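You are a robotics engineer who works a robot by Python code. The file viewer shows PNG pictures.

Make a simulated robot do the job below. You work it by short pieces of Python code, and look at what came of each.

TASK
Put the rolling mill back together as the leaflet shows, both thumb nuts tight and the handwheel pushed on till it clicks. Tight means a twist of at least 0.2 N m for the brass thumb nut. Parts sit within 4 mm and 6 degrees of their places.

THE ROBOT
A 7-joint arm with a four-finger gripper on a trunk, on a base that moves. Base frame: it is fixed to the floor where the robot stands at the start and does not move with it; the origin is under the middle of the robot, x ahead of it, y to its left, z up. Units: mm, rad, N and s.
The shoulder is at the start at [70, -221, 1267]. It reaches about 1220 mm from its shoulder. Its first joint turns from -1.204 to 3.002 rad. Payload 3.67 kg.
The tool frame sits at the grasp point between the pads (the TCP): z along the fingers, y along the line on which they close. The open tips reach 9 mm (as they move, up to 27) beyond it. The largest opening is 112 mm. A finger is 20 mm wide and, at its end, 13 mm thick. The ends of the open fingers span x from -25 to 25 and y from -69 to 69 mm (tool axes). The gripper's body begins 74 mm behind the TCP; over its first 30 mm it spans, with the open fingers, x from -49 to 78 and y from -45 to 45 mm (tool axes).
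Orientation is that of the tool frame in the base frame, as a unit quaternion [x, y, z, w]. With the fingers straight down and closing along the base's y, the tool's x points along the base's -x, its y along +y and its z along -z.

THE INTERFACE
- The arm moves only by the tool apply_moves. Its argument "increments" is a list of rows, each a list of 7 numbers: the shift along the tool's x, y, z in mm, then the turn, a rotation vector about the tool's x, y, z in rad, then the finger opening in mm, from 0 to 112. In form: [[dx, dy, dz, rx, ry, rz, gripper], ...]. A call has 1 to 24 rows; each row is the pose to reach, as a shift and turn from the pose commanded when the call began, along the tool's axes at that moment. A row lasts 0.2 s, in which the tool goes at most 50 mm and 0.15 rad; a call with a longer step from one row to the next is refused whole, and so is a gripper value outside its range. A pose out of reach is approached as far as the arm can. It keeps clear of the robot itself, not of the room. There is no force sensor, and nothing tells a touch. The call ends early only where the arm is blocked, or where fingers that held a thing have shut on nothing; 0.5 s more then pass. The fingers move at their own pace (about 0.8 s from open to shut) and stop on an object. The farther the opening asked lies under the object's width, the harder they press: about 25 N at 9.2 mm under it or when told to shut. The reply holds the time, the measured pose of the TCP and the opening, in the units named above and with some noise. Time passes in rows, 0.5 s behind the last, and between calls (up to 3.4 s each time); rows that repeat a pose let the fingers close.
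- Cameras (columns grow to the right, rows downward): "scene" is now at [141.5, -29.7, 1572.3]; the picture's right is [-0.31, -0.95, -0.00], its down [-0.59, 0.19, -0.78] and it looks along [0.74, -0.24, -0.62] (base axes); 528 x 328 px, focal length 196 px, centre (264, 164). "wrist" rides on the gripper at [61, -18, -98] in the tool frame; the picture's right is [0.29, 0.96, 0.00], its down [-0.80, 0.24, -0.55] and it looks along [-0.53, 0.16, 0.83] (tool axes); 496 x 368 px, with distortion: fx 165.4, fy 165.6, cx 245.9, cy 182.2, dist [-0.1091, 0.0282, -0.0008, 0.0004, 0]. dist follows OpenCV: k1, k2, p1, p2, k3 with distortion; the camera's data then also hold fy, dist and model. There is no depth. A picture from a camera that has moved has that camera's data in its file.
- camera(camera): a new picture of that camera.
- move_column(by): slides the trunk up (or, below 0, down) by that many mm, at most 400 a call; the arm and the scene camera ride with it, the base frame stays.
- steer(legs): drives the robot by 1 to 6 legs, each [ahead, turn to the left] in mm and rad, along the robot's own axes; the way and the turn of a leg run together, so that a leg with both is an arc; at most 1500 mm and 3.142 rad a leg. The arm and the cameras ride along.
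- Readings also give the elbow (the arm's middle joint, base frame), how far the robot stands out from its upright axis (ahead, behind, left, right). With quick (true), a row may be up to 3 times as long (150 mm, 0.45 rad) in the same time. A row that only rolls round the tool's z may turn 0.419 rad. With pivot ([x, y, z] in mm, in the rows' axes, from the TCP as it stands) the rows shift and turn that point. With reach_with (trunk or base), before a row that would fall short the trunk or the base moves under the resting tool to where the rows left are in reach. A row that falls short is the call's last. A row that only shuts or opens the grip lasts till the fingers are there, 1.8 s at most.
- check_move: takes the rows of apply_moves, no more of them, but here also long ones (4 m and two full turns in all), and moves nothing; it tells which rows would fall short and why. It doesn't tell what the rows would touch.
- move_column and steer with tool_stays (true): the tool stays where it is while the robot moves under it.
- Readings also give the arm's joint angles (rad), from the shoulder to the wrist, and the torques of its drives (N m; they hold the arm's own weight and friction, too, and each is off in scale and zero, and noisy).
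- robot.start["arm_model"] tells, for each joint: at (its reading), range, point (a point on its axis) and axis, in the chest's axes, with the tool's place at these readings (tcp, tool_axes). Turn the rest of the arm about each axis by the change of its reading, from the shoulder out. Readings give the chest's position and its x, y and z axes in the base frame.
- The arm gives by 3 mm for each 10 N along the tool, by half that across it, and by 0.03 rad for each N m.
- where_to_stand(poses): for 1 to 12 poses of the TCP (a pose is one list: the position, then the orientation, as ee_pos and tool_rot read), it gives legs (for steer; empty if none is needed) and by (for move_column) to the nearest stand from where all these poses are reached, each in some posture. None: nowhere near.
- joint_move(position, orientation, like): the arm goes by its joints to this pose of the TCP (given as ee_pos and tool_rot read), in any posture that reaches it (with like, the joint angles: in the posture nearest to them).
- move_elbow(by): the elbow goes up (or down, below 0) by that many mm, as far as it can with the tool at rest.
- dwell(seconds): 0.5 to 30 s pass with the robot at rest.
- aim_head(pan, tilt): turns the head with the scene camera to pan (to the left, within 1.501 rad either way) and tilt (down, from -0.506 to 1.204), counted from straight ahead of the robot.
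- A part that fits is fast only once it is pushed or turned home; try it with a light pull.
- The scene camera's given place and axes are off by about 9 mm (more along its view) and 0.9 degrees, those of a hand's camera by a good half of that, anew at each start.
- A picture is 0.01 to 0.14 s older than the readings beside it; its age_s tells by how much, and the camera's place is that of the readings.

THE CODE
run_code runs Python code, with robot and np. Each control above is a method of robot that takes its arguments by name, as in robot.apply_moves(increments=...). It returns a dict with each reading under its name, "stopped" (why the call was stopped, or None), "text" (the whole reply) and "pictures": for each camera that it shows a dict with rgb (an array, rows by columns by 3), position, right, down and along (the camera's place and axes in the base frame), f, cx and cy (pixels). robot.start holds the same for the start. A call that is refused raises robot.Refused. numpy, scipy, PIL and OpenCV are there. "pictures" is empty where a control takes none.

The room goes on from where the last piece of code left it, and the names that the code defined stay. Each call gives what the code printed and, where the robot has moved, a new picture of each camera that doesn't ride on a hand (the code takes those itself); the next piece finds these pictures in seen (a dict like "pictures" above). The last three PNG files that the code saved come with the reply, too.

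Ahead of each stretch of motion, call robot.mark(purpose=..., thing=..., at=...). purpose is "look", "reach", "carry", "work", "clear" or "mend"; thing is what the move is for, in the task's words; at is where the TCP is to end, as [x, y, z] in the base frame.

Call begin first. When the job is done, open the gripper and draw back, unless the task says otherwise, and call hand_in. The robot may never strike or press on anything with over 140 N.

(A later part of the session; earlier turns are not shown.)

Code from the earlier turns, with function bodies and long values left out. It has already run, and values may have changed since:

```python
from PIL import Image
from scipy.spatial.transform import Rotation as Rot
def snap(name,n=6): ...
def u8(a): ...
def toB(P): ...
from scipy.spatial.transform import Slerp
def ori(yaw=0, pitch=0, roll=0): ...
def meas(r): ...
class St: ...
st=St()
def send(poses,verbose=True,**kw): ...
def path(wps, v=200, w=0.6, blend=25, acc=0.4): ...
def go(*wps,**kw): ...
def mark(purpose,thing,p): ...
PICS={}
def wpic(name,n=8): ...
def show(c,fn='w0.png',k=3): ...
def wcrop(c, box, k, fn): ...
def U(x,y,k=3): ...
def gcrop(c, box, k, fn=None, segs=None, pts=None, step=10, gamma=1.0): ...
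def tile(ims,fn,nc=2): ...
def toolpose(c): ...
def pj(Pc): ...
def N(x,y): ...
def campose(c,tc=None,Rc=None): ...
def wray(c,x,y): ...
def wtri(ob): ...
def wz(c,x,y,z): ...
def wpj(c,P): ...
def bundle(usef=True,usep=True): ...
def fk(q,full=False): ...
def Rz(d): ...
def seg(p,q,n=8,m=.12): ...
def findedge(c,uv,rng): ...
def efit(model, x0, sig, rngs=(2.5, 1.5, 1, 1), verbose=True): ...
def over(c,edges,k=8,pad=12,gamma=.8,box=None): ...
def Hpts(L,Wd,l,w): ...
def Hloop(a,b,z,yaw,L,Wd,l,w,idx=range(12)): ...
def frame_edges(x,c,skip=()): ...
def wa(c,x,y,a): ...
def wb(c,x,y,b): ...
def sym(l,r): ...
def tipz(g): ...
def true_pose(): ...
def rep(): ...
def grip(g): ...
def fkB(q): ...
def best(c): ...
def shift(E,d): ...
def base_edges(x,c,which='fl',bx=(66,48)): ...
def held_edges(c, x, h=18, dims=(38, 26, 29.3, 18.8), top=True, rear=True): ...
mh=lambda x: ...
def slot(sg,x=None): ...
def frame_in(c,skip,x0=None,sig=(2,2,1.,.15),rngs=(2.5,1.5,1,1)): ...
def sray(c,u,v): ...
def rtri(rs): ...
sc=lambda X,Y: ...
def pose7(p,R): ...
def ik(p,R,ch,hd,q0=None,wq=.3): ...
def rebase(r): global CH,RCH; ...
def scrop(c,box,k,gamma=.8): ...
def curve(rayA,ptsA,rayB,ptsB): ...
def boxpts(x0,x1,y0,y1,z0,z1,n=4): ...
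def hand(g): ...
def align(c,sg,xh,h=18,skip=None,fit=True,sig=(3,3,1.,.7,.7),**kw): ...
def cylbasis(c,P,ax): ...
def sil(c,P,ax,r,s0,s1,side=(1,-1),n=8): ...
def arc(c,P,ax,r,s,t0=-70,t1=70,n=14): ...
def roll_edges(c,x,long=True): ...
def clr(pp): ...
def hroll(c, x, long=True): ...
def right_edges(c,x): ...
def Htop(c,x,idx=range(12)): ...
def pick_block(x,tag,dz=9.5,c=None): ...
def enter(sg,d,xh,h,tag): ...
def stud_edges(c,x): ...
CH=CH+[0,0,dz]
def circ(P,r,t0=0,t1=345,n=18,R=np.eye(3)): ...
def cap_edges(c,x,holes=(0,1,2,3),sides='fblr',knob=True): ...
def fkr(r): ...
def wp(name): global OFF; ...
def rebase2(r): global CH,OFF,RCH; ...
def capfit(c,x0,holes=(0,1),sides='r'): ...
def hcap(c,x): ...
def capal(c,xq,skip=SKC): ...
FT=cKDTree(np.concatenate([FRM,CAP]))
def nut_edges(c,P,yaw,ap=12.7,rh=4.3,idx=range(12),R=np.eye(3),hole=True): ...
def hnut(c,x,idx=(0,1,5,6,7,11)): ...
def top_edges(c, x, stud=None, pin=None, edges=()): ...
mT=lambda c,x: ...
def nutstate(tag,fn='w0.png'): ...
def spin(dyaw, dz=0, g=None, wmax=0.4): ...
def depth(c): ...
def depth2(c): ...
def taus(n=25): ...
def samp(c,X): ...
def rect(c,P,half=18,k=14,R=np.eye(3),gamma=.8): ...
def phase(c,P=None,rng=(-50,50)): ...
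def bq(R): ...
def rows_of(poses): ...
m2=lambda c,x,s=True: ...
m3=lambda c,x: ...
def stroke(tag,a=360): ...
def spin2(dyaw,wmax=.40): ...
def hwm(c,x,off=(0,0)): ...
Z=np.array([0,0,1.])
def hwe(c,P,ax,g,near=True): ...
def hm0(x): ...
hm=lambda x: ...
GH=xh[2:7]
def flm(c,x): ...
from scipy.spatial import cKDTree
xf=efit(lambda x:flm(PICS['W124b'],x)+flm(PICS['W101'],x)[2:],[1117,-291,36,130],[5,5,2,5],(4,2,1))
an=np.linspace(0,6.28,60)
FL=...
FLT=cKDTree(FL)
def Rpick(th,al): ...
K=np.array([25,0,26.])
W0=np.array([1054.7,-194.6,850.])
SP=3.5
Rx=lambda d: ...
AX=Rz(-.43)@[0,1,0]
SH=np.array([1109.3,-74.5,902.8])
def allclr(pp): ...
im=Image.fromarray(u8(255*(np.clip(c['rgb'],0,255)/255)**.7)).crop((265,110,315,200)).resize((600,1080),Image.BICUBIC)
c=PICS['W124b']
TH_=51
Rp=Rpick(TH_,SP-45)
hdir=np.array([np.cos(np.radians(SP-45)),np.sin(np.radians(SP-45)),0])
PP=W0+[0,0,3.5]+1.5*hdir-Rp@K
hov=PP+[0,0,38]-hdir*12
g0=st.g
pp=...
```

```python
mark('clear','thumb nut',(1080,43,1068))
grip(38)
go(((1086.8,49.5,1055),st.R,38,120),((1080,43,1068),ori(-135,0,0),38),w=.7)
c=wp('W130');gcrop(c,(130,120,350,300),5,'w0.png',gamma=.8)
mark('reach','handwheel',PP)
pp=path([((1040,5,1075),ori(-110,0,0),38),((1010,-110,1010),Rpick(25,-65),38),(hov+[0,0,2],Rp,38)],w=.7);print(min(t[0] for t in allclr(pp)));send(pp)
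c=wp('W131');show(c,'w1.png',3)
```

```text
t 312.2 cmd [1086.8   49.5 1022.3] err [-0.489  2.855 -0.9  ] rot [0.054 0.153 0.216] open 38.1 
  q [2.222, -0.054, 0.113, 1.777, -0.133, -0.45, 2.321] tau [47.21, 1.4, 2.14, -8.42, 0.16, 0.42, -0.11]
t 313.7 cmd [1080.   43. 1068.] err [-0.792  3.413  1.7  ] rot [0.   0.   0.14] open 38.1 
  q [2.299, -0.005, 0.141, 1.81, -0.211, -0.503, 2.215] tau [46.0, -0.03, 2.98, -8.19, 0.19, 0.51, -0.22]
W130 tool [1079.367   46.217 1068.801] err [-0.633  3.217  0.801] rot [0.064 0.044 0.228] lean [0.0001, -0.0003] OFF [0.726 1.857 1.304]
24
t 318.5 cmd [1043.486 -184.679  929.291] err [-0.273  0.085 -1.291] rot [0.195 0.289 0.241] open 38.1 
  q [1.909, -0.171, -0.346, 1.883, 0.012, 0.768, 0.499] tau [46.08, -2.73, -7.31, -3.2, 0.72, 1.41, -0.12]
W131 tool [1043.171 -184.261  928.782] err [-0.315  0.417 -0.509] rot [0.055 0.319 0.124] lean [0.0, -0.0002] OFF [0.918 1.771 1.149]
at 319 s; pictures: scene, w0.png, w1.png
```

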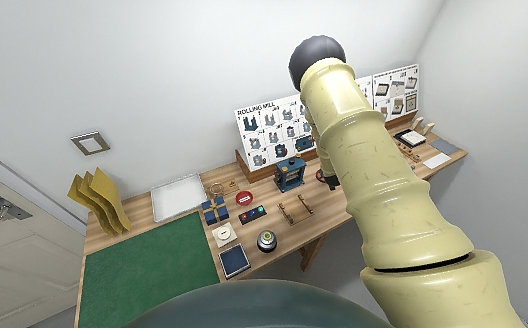

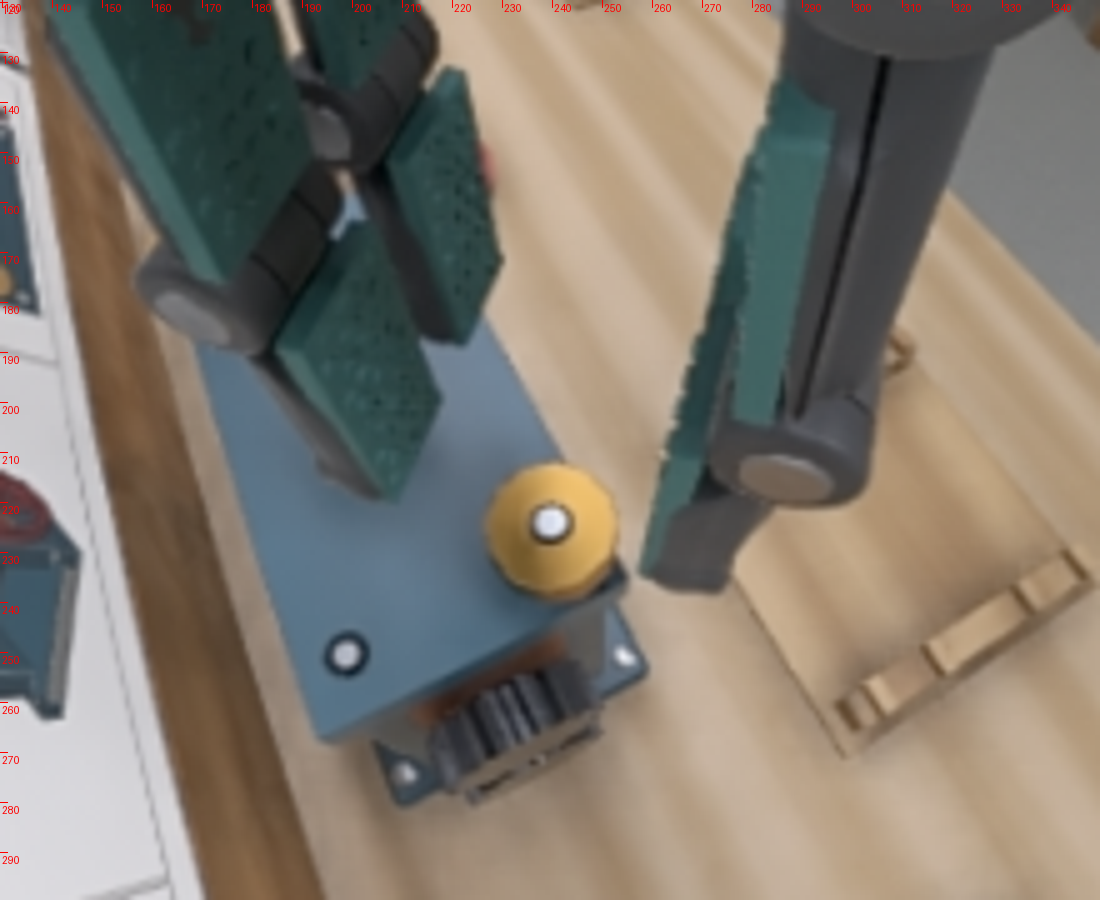

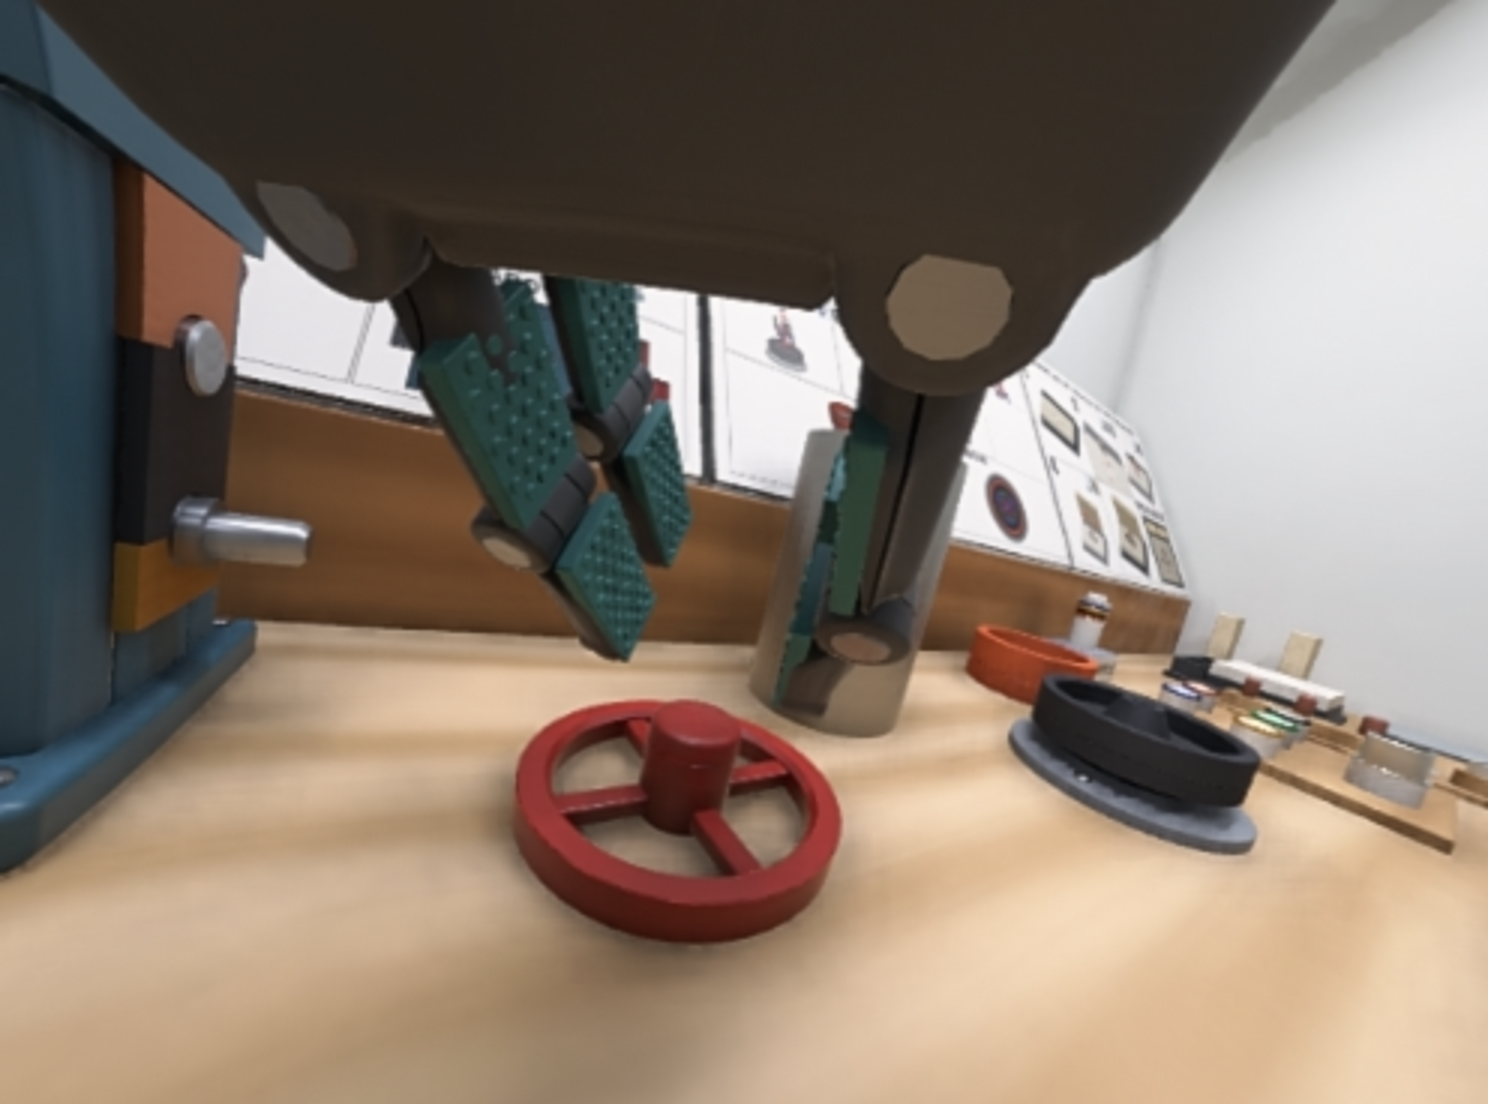

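```python
def hw2(c,P,ax,g=None):
    H,rh,t,Ro,Ri=GH if g is None else g
    return arc(c,P,ax,Ro,t-.5,95,150,8)+arc(c,P,ax,Ro,t-.5,210,265,8)+arc(c,P,ax,Ro,0.4,-65,65,16)+sil(c,P,ax,Ro,1,9,n=4)+sil(c,P,ax,rh,10,19,n=5)
x=efit(lambda x:hw2(c,x[:3],Z)+arc(c,x[:3],Z,x[3],GH[2]-.4,-25,25,8),[*W0,37.5],[2,2,1,1],(2.5,1.5,1));W1=x[:3]
def stub(c,x,ax=AX):
    P=x[:3];return sil(c,P,ax,x[3],-13,-3)+sil(c,P,ax,x[4],1.5,4.5,n=4)+arc(c,P,ax,x[6],-x[5],110,250,7)+arc(c,P,ax,x[4]-.3,0,-60,60,7)
xs=efit(lambda x:stub(c,x),[*SH,5.75,7.9,20,4.8],[1,2,2,.3,.3,2,.5],(3,2,1))
fing=[(c,np.array([[25,s*19,0],[25,s*19,26.2],[5,s*19,26.2]])@c['tool'][1].T+c['tool'][0]) for s in(1,-1)]
tile([over(c,hw2(c,W1,Z)+fing,6),over(c,stub(c,xs),12)],'w0.png',2)
```

```text
fit [1055.737 -195.277  849.466   38.375] 
 sd [0.16  0.123 0.176 0.157] rms px 0.32
fit [1109.53   -74.784  901.984    5.247    7.414   18.022    4.879] 
 sd [1.016 0.376 0.259 0.089 0.212 0.296 0.492] rms px 0.22
at 319 s; pictures: w0.png
```

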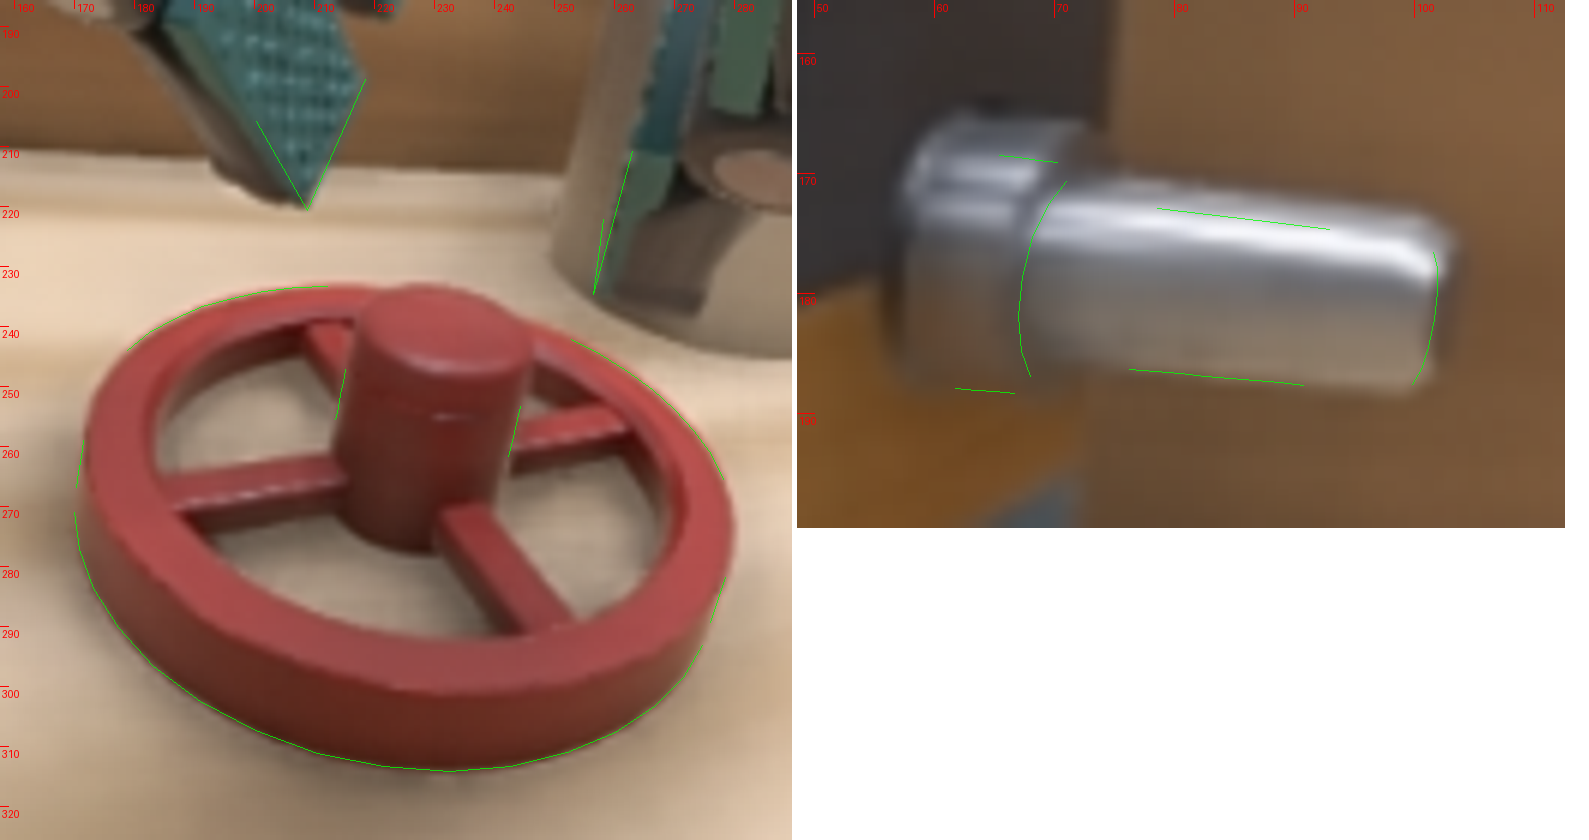

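```python
go(((1053.3,-193.2,905),Rp,38,80),((1053.8,-193.7,890.3),Rp,38,50))
c=wp('W132')
x=efit(lambda x:hw2(c,x[:3],Z)[2:],W1,[2,2,1],(2.5,1.5,1));W2=x[:3];p,R=c['tool'];print('K rel',p+R@K-W2,(p+R@K-W2)@hdir,(p+R@K-W2)@Rp[:,1])
over(c,hw2(c,W2,Z),7,pad=25).save('w0.png')
```

```text
t 320.2 cmd [1053.8 -193.7  890.3] err [-0.129  1.764 -1.2  ] rot [-0.1   -0.062  0.126] open 38.1 
  q [1.831, -0.159, -0.347, 1.803, 0.042, 0.771, 0.485] tau [48.56, -1.88, -6.05, -3.9, 0.68, 1.69, -0.09]
W132 tool [1053.809 -191.424  889.845] err [ 0.009  2.276 -0.455] rot [-0.209 -0.013  0.068] lean [0.0, -0.0004] OFF [1.075 1.894 1.173]
fit [1055.845 -195.636  849.07 ] 
 sd [0.19  0.14  0.198] rms px 0.26
K rel [1.326 1.122 4.996] 0.24937772400672656 1.7187088028146722
at 320 s; pictures: scene, w0.png
```

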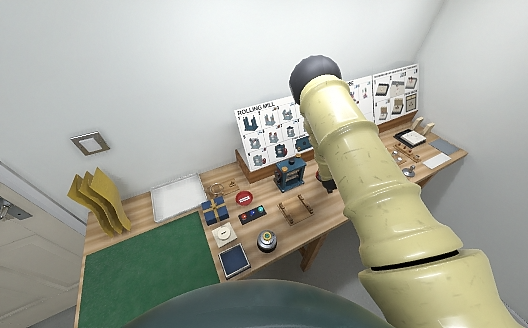

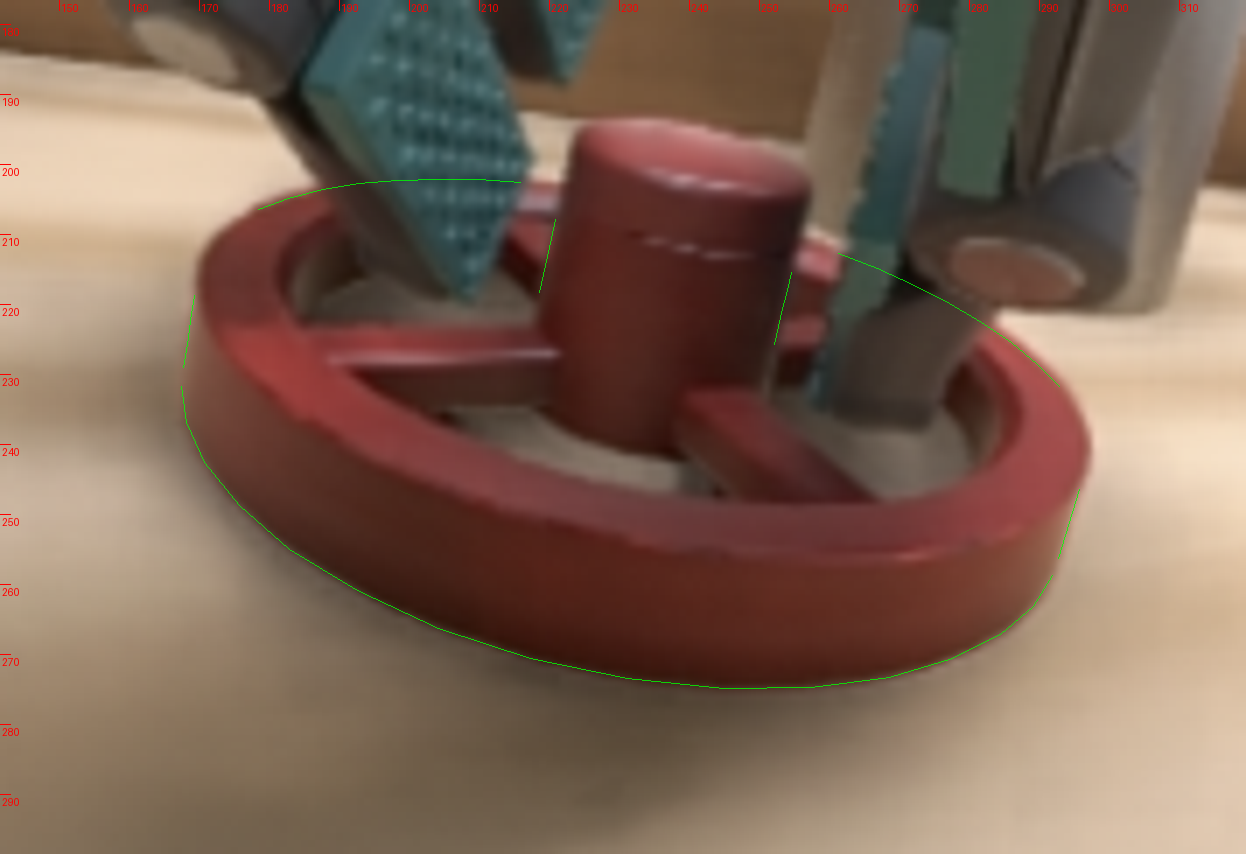

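```python
p=st.p+[0,-2.2,-1]
send([(p,Rp,13)]*3)
c=wp('W133')
def inhand(c,v):
    p,R=c['tool'];M=R@Rp.T;return p+M@v[:3],M@np.r_[v[3],v[4],1]/np.linalg.norm([v[3],v[4],1])
def hw3(c,P,ax):
    H,rh,t,Ro,Ri=GH
    return arc(c,P,ax,Ro,0.4,-65,65,16)+sil(c,P,ax,Ro,1,9,n=4)+arc(c,P,ax,Ro-.4,t-.2,-40,40,12)+arc(c,P,ax,rh-.3,H-.5,140,220,7)+arc(c,P,ax,Ro,t-.5,85,110,5)+arc(c,P,ax,Ro,t-.5,255,275,5)
vh=efit(lambda v:hw3(c,*inhand(c,v)),[*(W2-c['tool'][0]),0,0],[2,2,1,.03,.03],(2.5,1.5,1));print('K rel',Rp@K-vh[:3])
over(c,hw3(c,*inhand(c,vh)),7,pad=25).save('w0.png')
```

```text
t 320.8 cmd [1053.8 -195.9  889.3] err [-1.099  2.565 -0.9  ] rot [-0.1   -0.062  0.126] open 25.3 
  q [1.827, -0.154, -0.347, 1.798, 0.037, 0.77, 0.487] tau [49.56, -2.28, -6.12, -3.19, 0.51, 1.59, -0.04]
W133 tool [1053.271 -193.157  888.126] err [-0.529  2.743 -1.174] rot [-0.13  -0.015  0.115] lean [-0.0001, -0.0002] OFF [1.174 1.873 1.486]
fit [  2.625  -2.035 -39.043  -0.013   0.003] 
 sd [0.161 0.106 0.117 0.004 0.003] rms px 0.27
K rel [ 0.725 -0.929  3.253]
at 321 s; pictures: scene, w0.png
```

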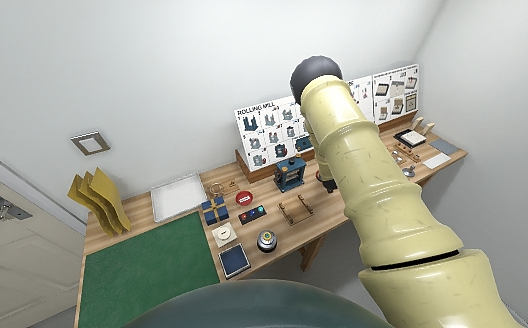

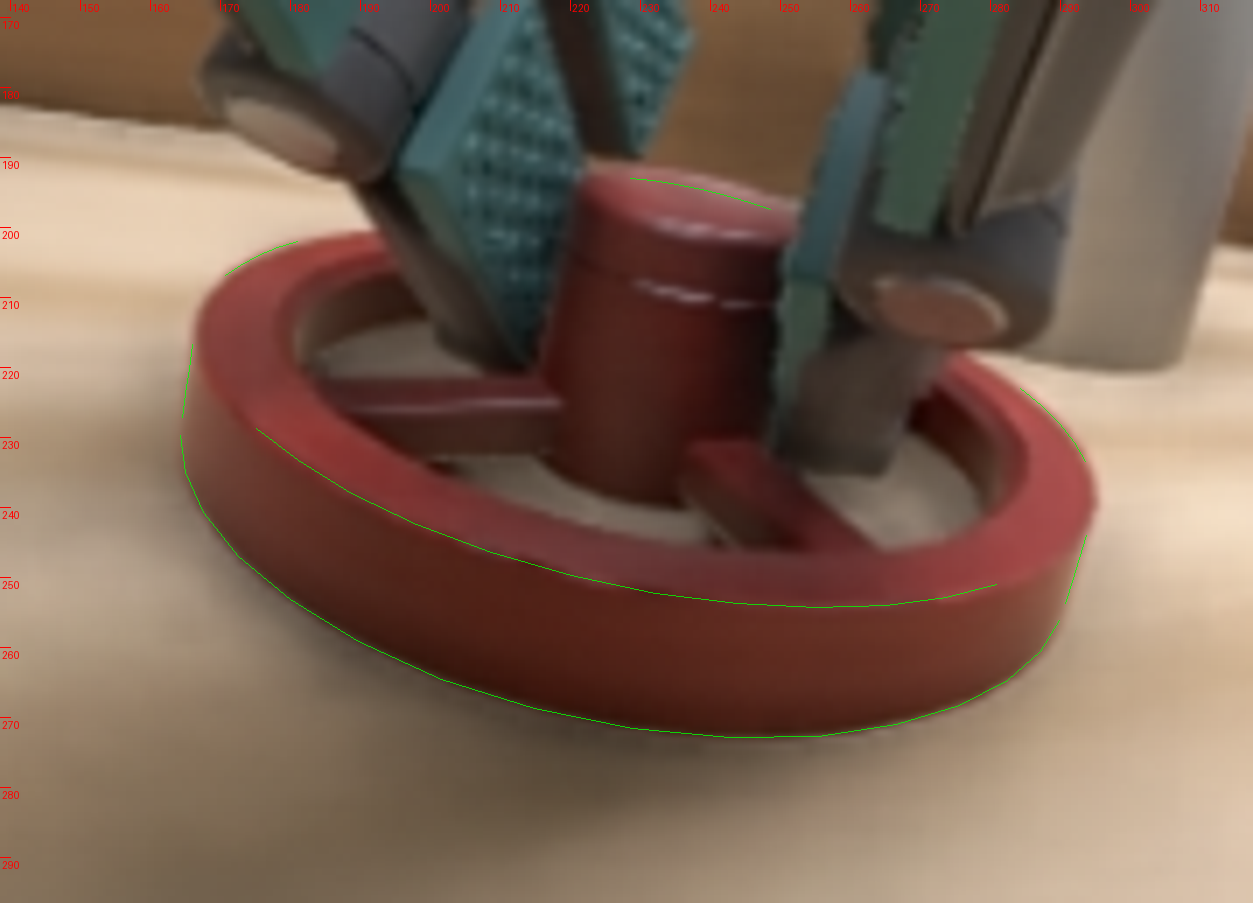

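```python
wl=Rp.T@vh[:3];an=np.linspace(0,6.28,48)
WH=np.concatenate([np.c_[45.6*np.cos(an),45.6*np.sin(an),an*0+z] for z in(0,11)]+[np.c_[12*np.cos(an),12*np.sin(an),an*0]])@Rp+wl
Rq=Rz(-.43)@Rx(90)@Rz(-SP)@Rp;slq=Slerp([0,1],Rot.from_matrix([Rp,Rq]))
def wpose(P,f,v=120): R=slq(f).as_matrix();return (np.array(P,float)-R@wl,R,13,v)
TIP=SH-AX*18.7
pp=path([wpose((1056,-192,882),.03),wpose((1065,-150,920),.5),wpose((1095,-110,912),.88),wpose(TIP-AX*9+[0,-1,1],1,60)],w=.6)
print(robot.check_move(increments=rows_of(pp))['text'])
for (p,R,g),a in zip(pp,allclr(pp)):
    Wp=WH@R.T+p;print(a,'wheel',round(FT.query(Wp)[0].min()),round(FLT.query(Wp)[0].min()),round(Wp[:,2].min()-850),round(np.linalg.norm(Wp-TIP,axis=1).min()))
```

```text
every row is in reach
(66, 44, 9, 1098) wheel 95 37 6 79
(66, 45, 23, 1098) wheel 88 39 18 71
(66, 47, 34, 1098) wheel 82 43 28 64
(65, 49, 38, 1100) wheel 75 49 29 57
(65, 51, 41, 1101) wheel 70 54 30 52
(65, 54, 45, 1102) wheel 65 61 31 49
(67, 57, 49, 1104) wheel 61 67 32 48
(71, 61, 54, 1105) wheel 57 74 35 50
(70, 66, 56, 1108) wheel 54 82 35 50
(68, 72, 54, 1113) wheel 50 92 32 46
(63, 63, 51, 1119) wheel 45 102 27 42
(58, 55, 44, 1124) wheel 42 112 23 36
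(54, 48, 37, 1130) wheel 40 123 20 27
(50, 40, 29, 1136) wheel 39 133 17 19
(45, 29, 21, 1143) wheel 39 142 13 14
(43, 19, 15, 1148) wheel 40 147 9 14
(43, 16, 12, 1150) wheel 40 149 8 15
at 321 s; pictures: scene
```

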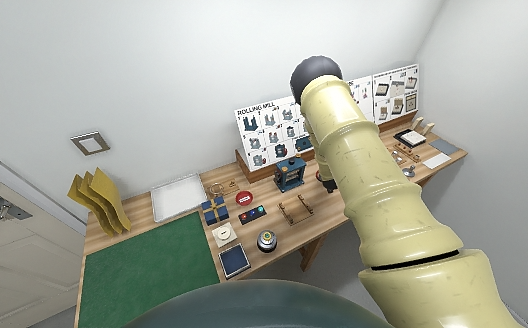

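```python
mark('carry','handwheel',SH-Rq@wl)
pp=path([wpose((1056,-192,882),.03),wpose((1065,-150,920),.5),wpose((1095,-113,914),.88),wpose(TIP-AX*9+[0,-2,2],1,60)],w=.6);send(pp)
c=wp('W134');show(c,'w1.png',3)
vh2=efit(lambda v:hw3(c,*inhand(c,v)),vh,[2,2,1,.03,.03],(2.5,1.5,1));print(inhand(c,vh2))
over(c,hw3(c,*inhand(c,vh2))+stub(c,np.r_[SH,6,7.9,18.7,4.8]),7,pad=25).save('w0.png')
```

```text
t 324.7 cmd [1106.303 -143.223  906.991] err [ 0.785 -0.429 -1.591] rot [-0.168  0.059  0.371] open 25.3 
  q [1.339, 0.925, 1.21, 1.318, -0.278, -0.705, 0.349] tau [46.2, 5.24, 19.6, -0.09, 1.57, 0.15, -0.12]
W134 tool [1107.08  -143.317  904.852] err [ 0.777 -0.094 -2.14 ] rot [-0.265  0.047  0.363] lean [-0.0001, -0.0011] OFF [1.029 1.579 1.812]
fit [  2.32   -1.464 -38.379  -0.022   0.001] 
 sd [0.238 0.13  0.158 0.005 0.003] rms px 0.37
(array([1109.349, -104.949,  903.069]), array([-0.023, -1.   ,  0.007]))
at 325 s; pictures: scene, w1.png, w0.png
```

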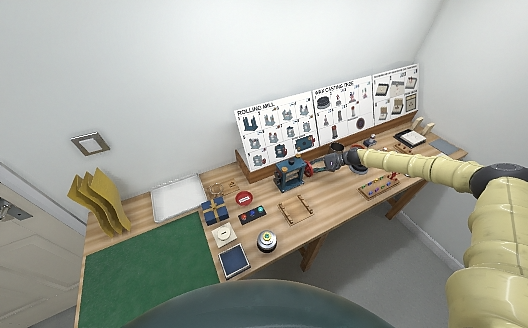

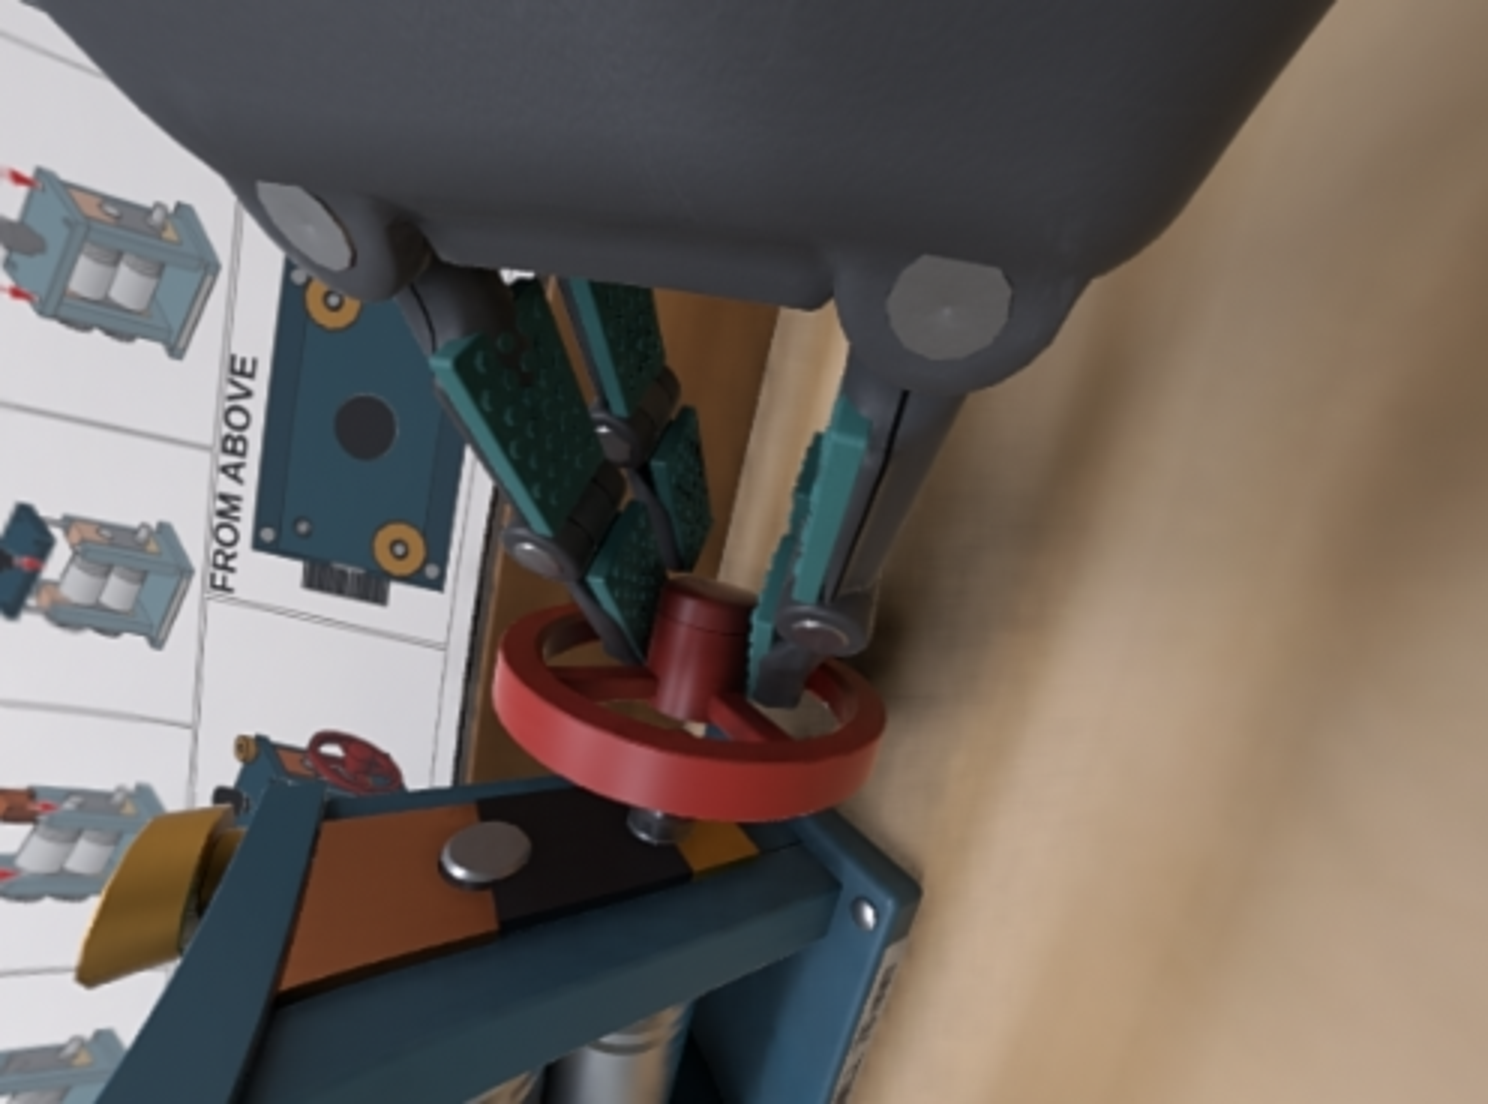

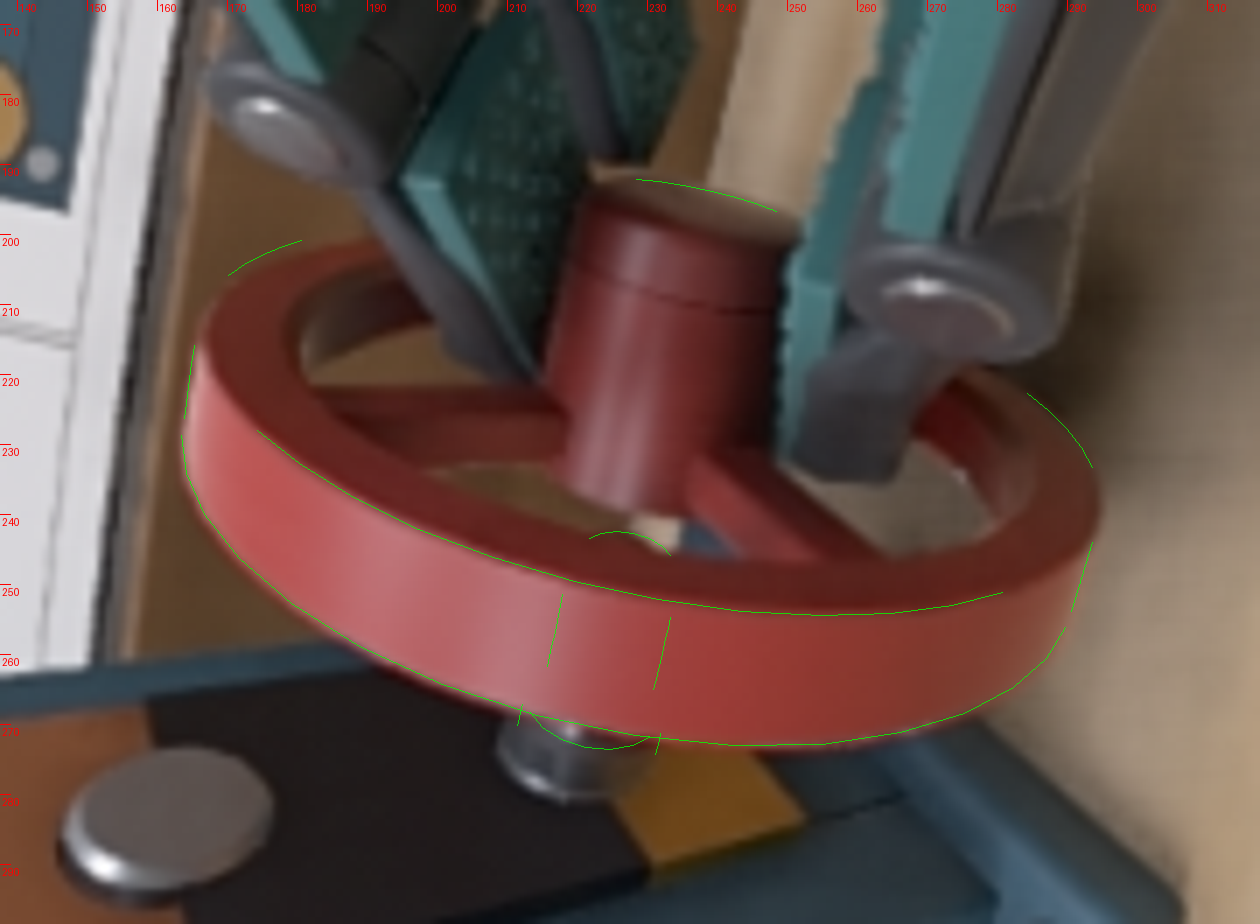

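```python
Rf=Rz(-.43)
c1,c2=PICS['W131'],PICS['W134']
for nm,u,v in(('upper disc',(207,355),(487,850)),('brass front-bottom',(135,630),(757,855)),('brass/black front',(143,543),(693,873)),('black/copper front',(140,340),(497,928)),('black/copper rear',(233,365),(477,802)),('copper top front',(143,172),(278,990))):
    print(nm,wtri({'W131':N(*u),'W134':N(*v)}),wb(c1,*N(*u),-66.5),wb(c2,*N(*v),-66.5))
tile([gcrop(c1,(25,45,115,220),6,gamma=.6),gcrop(c2,(130,250,270,330),8,gamma=.6)],'w0.png',2)
```

```text
upper disc [1107.966  -71.124  946.496] [1121.056  -66.5    946.953] [1113.307  -66.5    945.25 ]
brass front-bottom [1091.181  -68.54   884.36 ] [1097.536  -66.5    881.252] [1092.571  -66.5    883.52 ]
brass/black front [1090.203  -69.623  904.332] [1098.727  -66.5    901.746] [1092.776  -66.5    902.636]
black/copper front [1091.392  -67.507  946.174] [1094.142  -66.5    945.987] [1092.157  -66.5    946.218]
black/copper rear [1126.513  -69.698  946.133] [1136.568  -66.5    946.293] [1130.737  -66.5    945.417]
copper top front [1091.129  -67.839  977.099] [1094.445  -66.5    977.798] [1092.304  -66.5    977.333]
at 325 s; pictures: none, as the robot has not moved
```

```python
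def side(c,P,g,far):
    # P: lower roll axis at the block faces
    w,z0,z1,z2,du,ru,zu,au=g;T=lambda a,b,z:P+Rf@[a,b,z]
    E=[(c,seg(T(-w,0,z2+3),T(-w,0,z2+28))),(c,seg(T(-w,0,z0),T(-w,0,z1),6)),(c,seg(T(-w,0,z1),T(-9,0,z1),5)),(c,seg(T(-w,0,z2),T(-10,0,z2),5)),(c,seg(T(-w,0,z0),T(-3 if far else 10,0,z0),6))]
    E+=[(c,seg(T(w,0,z2+2),T(w,0,z2+28)))]+arc(c,T(au,-du,zu),AX,ru,0,100,260,10)
    if far: E+=[(c,seg(T(13,0,z2),T(w,0,z2),4))]+arc(c,P,AX,ru,0,-90,90,10)+arc(c,T(au,0,zu),AX,ru,0,-80,80,10)
    else: E+=sil(c,P,AX,6.1,-20,-9)+sil(c,P,AX,ru,-4.5,-1,n=4)
    return E
msd=lambda x:side(c1,x[:3]+x[11:14],x[3:11],0)+side(c2,x[:3],x[3:11],1)
xq=efit(msd,[1108.8,-69,902.8,18,-18.5,1,43.3,2.2,7.9,43.5,0,0,0,0],[1,1.5,1,1,1,1,1,1,.3,1,.5,1,1,1],(2,1.2,1));E=msd(xq)
tile([over(c1,E,6,gamma=.6),over(c2,E,7,gamma=.6)],'w0.png',1)
P,ax=inhand(c2,vh2);P1,ax1=inhand(c2,vh);ax0=xq[:3]+AX*((P-xq[:3])@AX);print('wheel',P,P1,'axis there',ax0,'diff',ax0-P,ax0-P1,ax,ax1,-AX)
```

```text
fit [1109.327  -68.407  903.363   18.671  -19.589    0.133   43.       1.158    8.603   42.471    1.342   -0.08    -0.973   -0.34 ] 
 sd [0.663 0.588 0.427 0.152 0.202 0.143 0.297 0.18  0.121 0.305 0.211 0.571 0.304 0.21 ] rms px 0.33
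wheel [1109.349 -104.949  903.069] [1109.62  -104.287  902.477] axis there [1109.053 -104.946  903.363] diff [-0.297  0.002  0.294] [-0.567 -0.66   0.886] [-0.023 -1.     0.007] [-0.013 -1.     0.008] [-0.008 -1.    -0.   ]
at 325 s; pictures: w0.png
```

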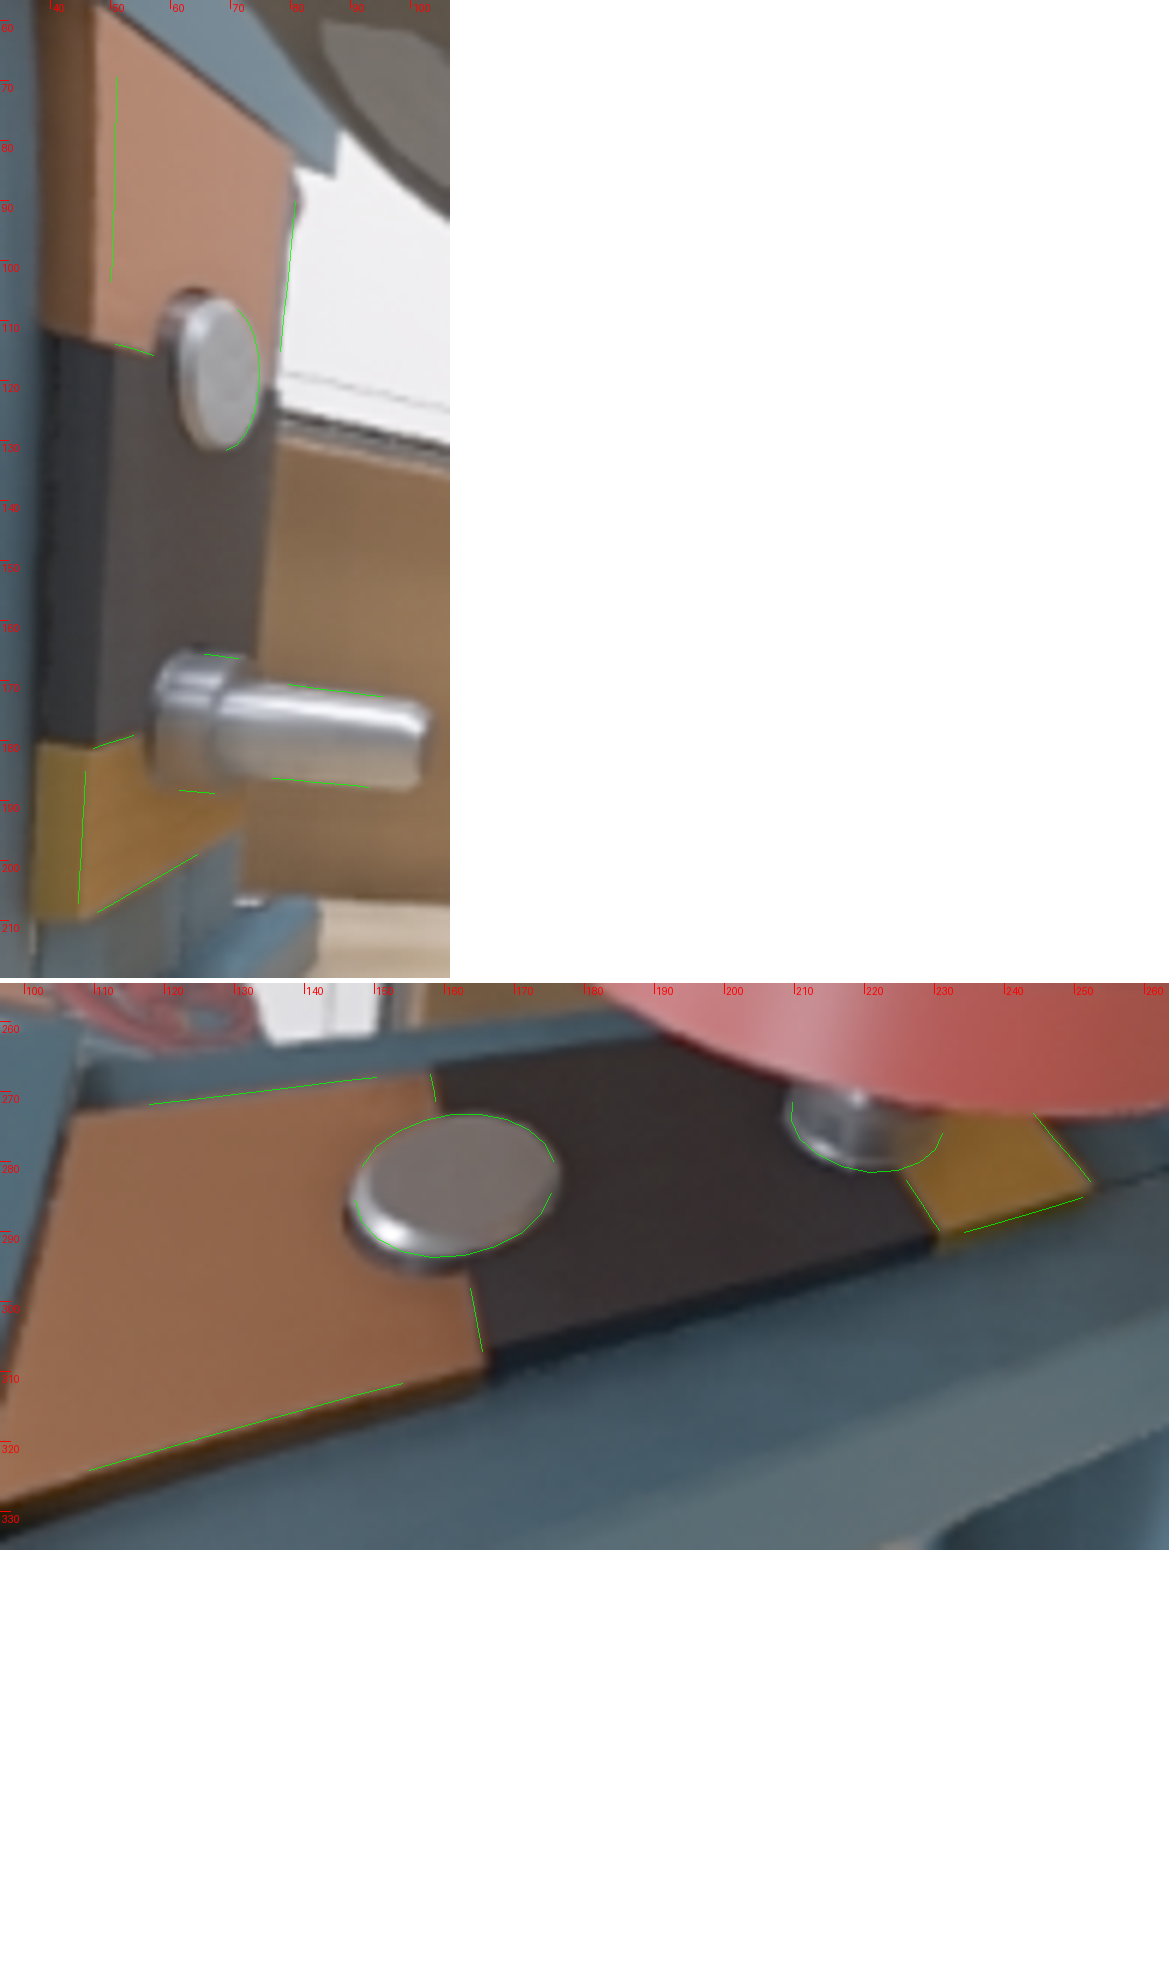

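```python
mark('work','handwheel',SH-Rq@wl)
Pc=st.p+st.R@wl+[-.4,0,.5];Rq2=Rx(.4)@Rz(.5)@st.R
def ins(d,v): return (Pc+AX*d-Rq2@wl,Rq2,13,v)
def wstate(tag):
    c=wp(tag);v=efit(lambda v:hw3(c,*inhand(c,v)),vh2,[2,2,2,.03,.03],(3,1.5,1),False)
    ms=lambda x:[e for i,e in enumerate(side(c,x,xq[3:11],1)) if i in(0,3,5,6,9)]
    x=efit(ms,xq[:3],[2,2,2],(3,1.5,1),False);P,ax=inhand(c,v)
    print('  in hand',v-vh2,'frame',x,'wheel face - block face',Rf.T@(P-x),'axis',ax);over(c,hw3(c,P,ax)+ms(x),6,pad=25,gamma=.6).save('w0.png');return c
go(ins(8,30),ins(22,20))
c=wstate('W135')
```

```text
t 326.4 cmd [1106.409 -121.261  907.219] err [-0.14   1.512 -1.019] rot [-0.185  0.142 -0.14 ] open 25.3 
  q [1.344, 0.927, 1.201, 1.365, -0.272, -0.663, 0.358] tau [44.29, 4.66, 18.97, 1.13, 1.47, -0.92, -0.09]
W135 tool [1107.129 -120.532  905.155] err [ 0.72   0.728 -2.064] rot [-0.199  0.041 -0.225] lean [0.0002, -0.0011] OFF [0.935 2.023 1.818]
  in hand [-0.81   0.025  0.022  0.013 -0.   ] frame [1107.191  -69.137  903.706] wheel face - block face [  1.557 -13.025   0.054] axis [-0.012 -1.    -0.002]
at 326 s; pictures: scene, w0.png
```

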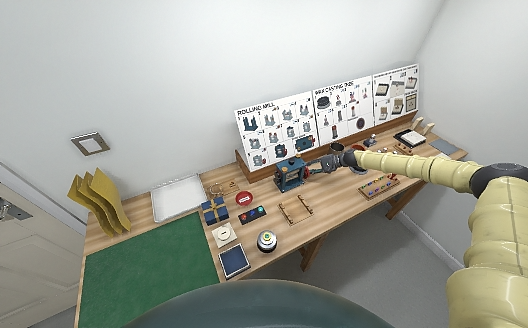

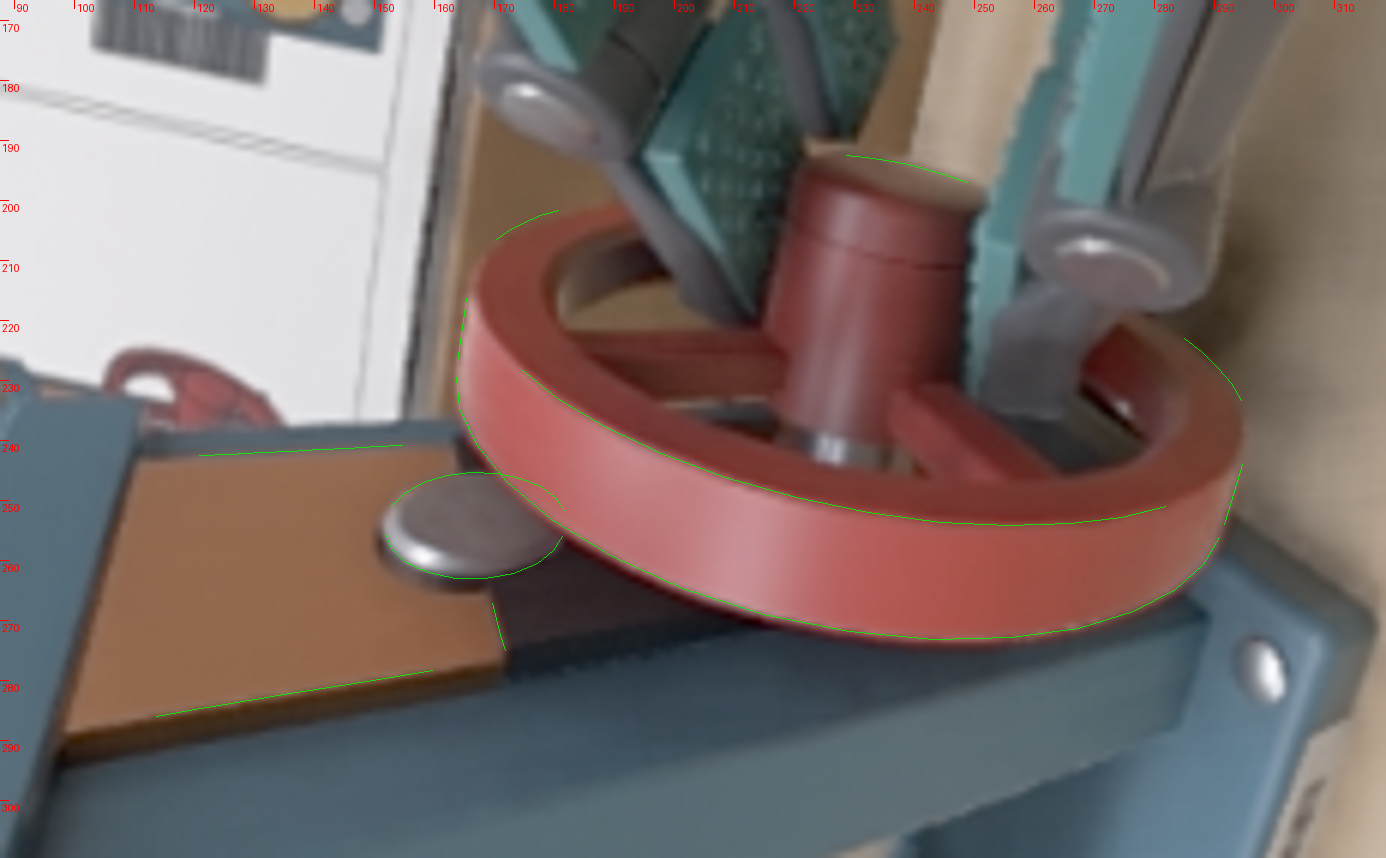

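```python
go(ins(36.5,15))
c=wstate('W136')
```

```text
t 328.0 cmd [1106.517 -106.761  907.219] err [-0.37  -4.427 -1.719] rot [-0.463  0.144 -0.609] open 25.3 
  q [1.353, 0.929, 1.189, 1.396, -0.276, -0.63, 0.367] tau [42.98, -4.53, 19.23, 9.14, 2.22, -2.46, -0.12]
W136 tool [1106.326 -110.688  905.373] err [-0.191 -3.927 -1.846] rot [-0.379  0.037 -0.578] lean [0.0, -0.0021] OFF [0.789 1.945 1.976]
  in hand [-0.616 -0.031 -0.015  0.002  0.002] frame [1105.092  -71.315  904.736] wheel face - block face [ 3.191 -0.971 -0.946] axis [-0.028 -1.     0.004]
at 328 s; pictures: scene, w0.png
```

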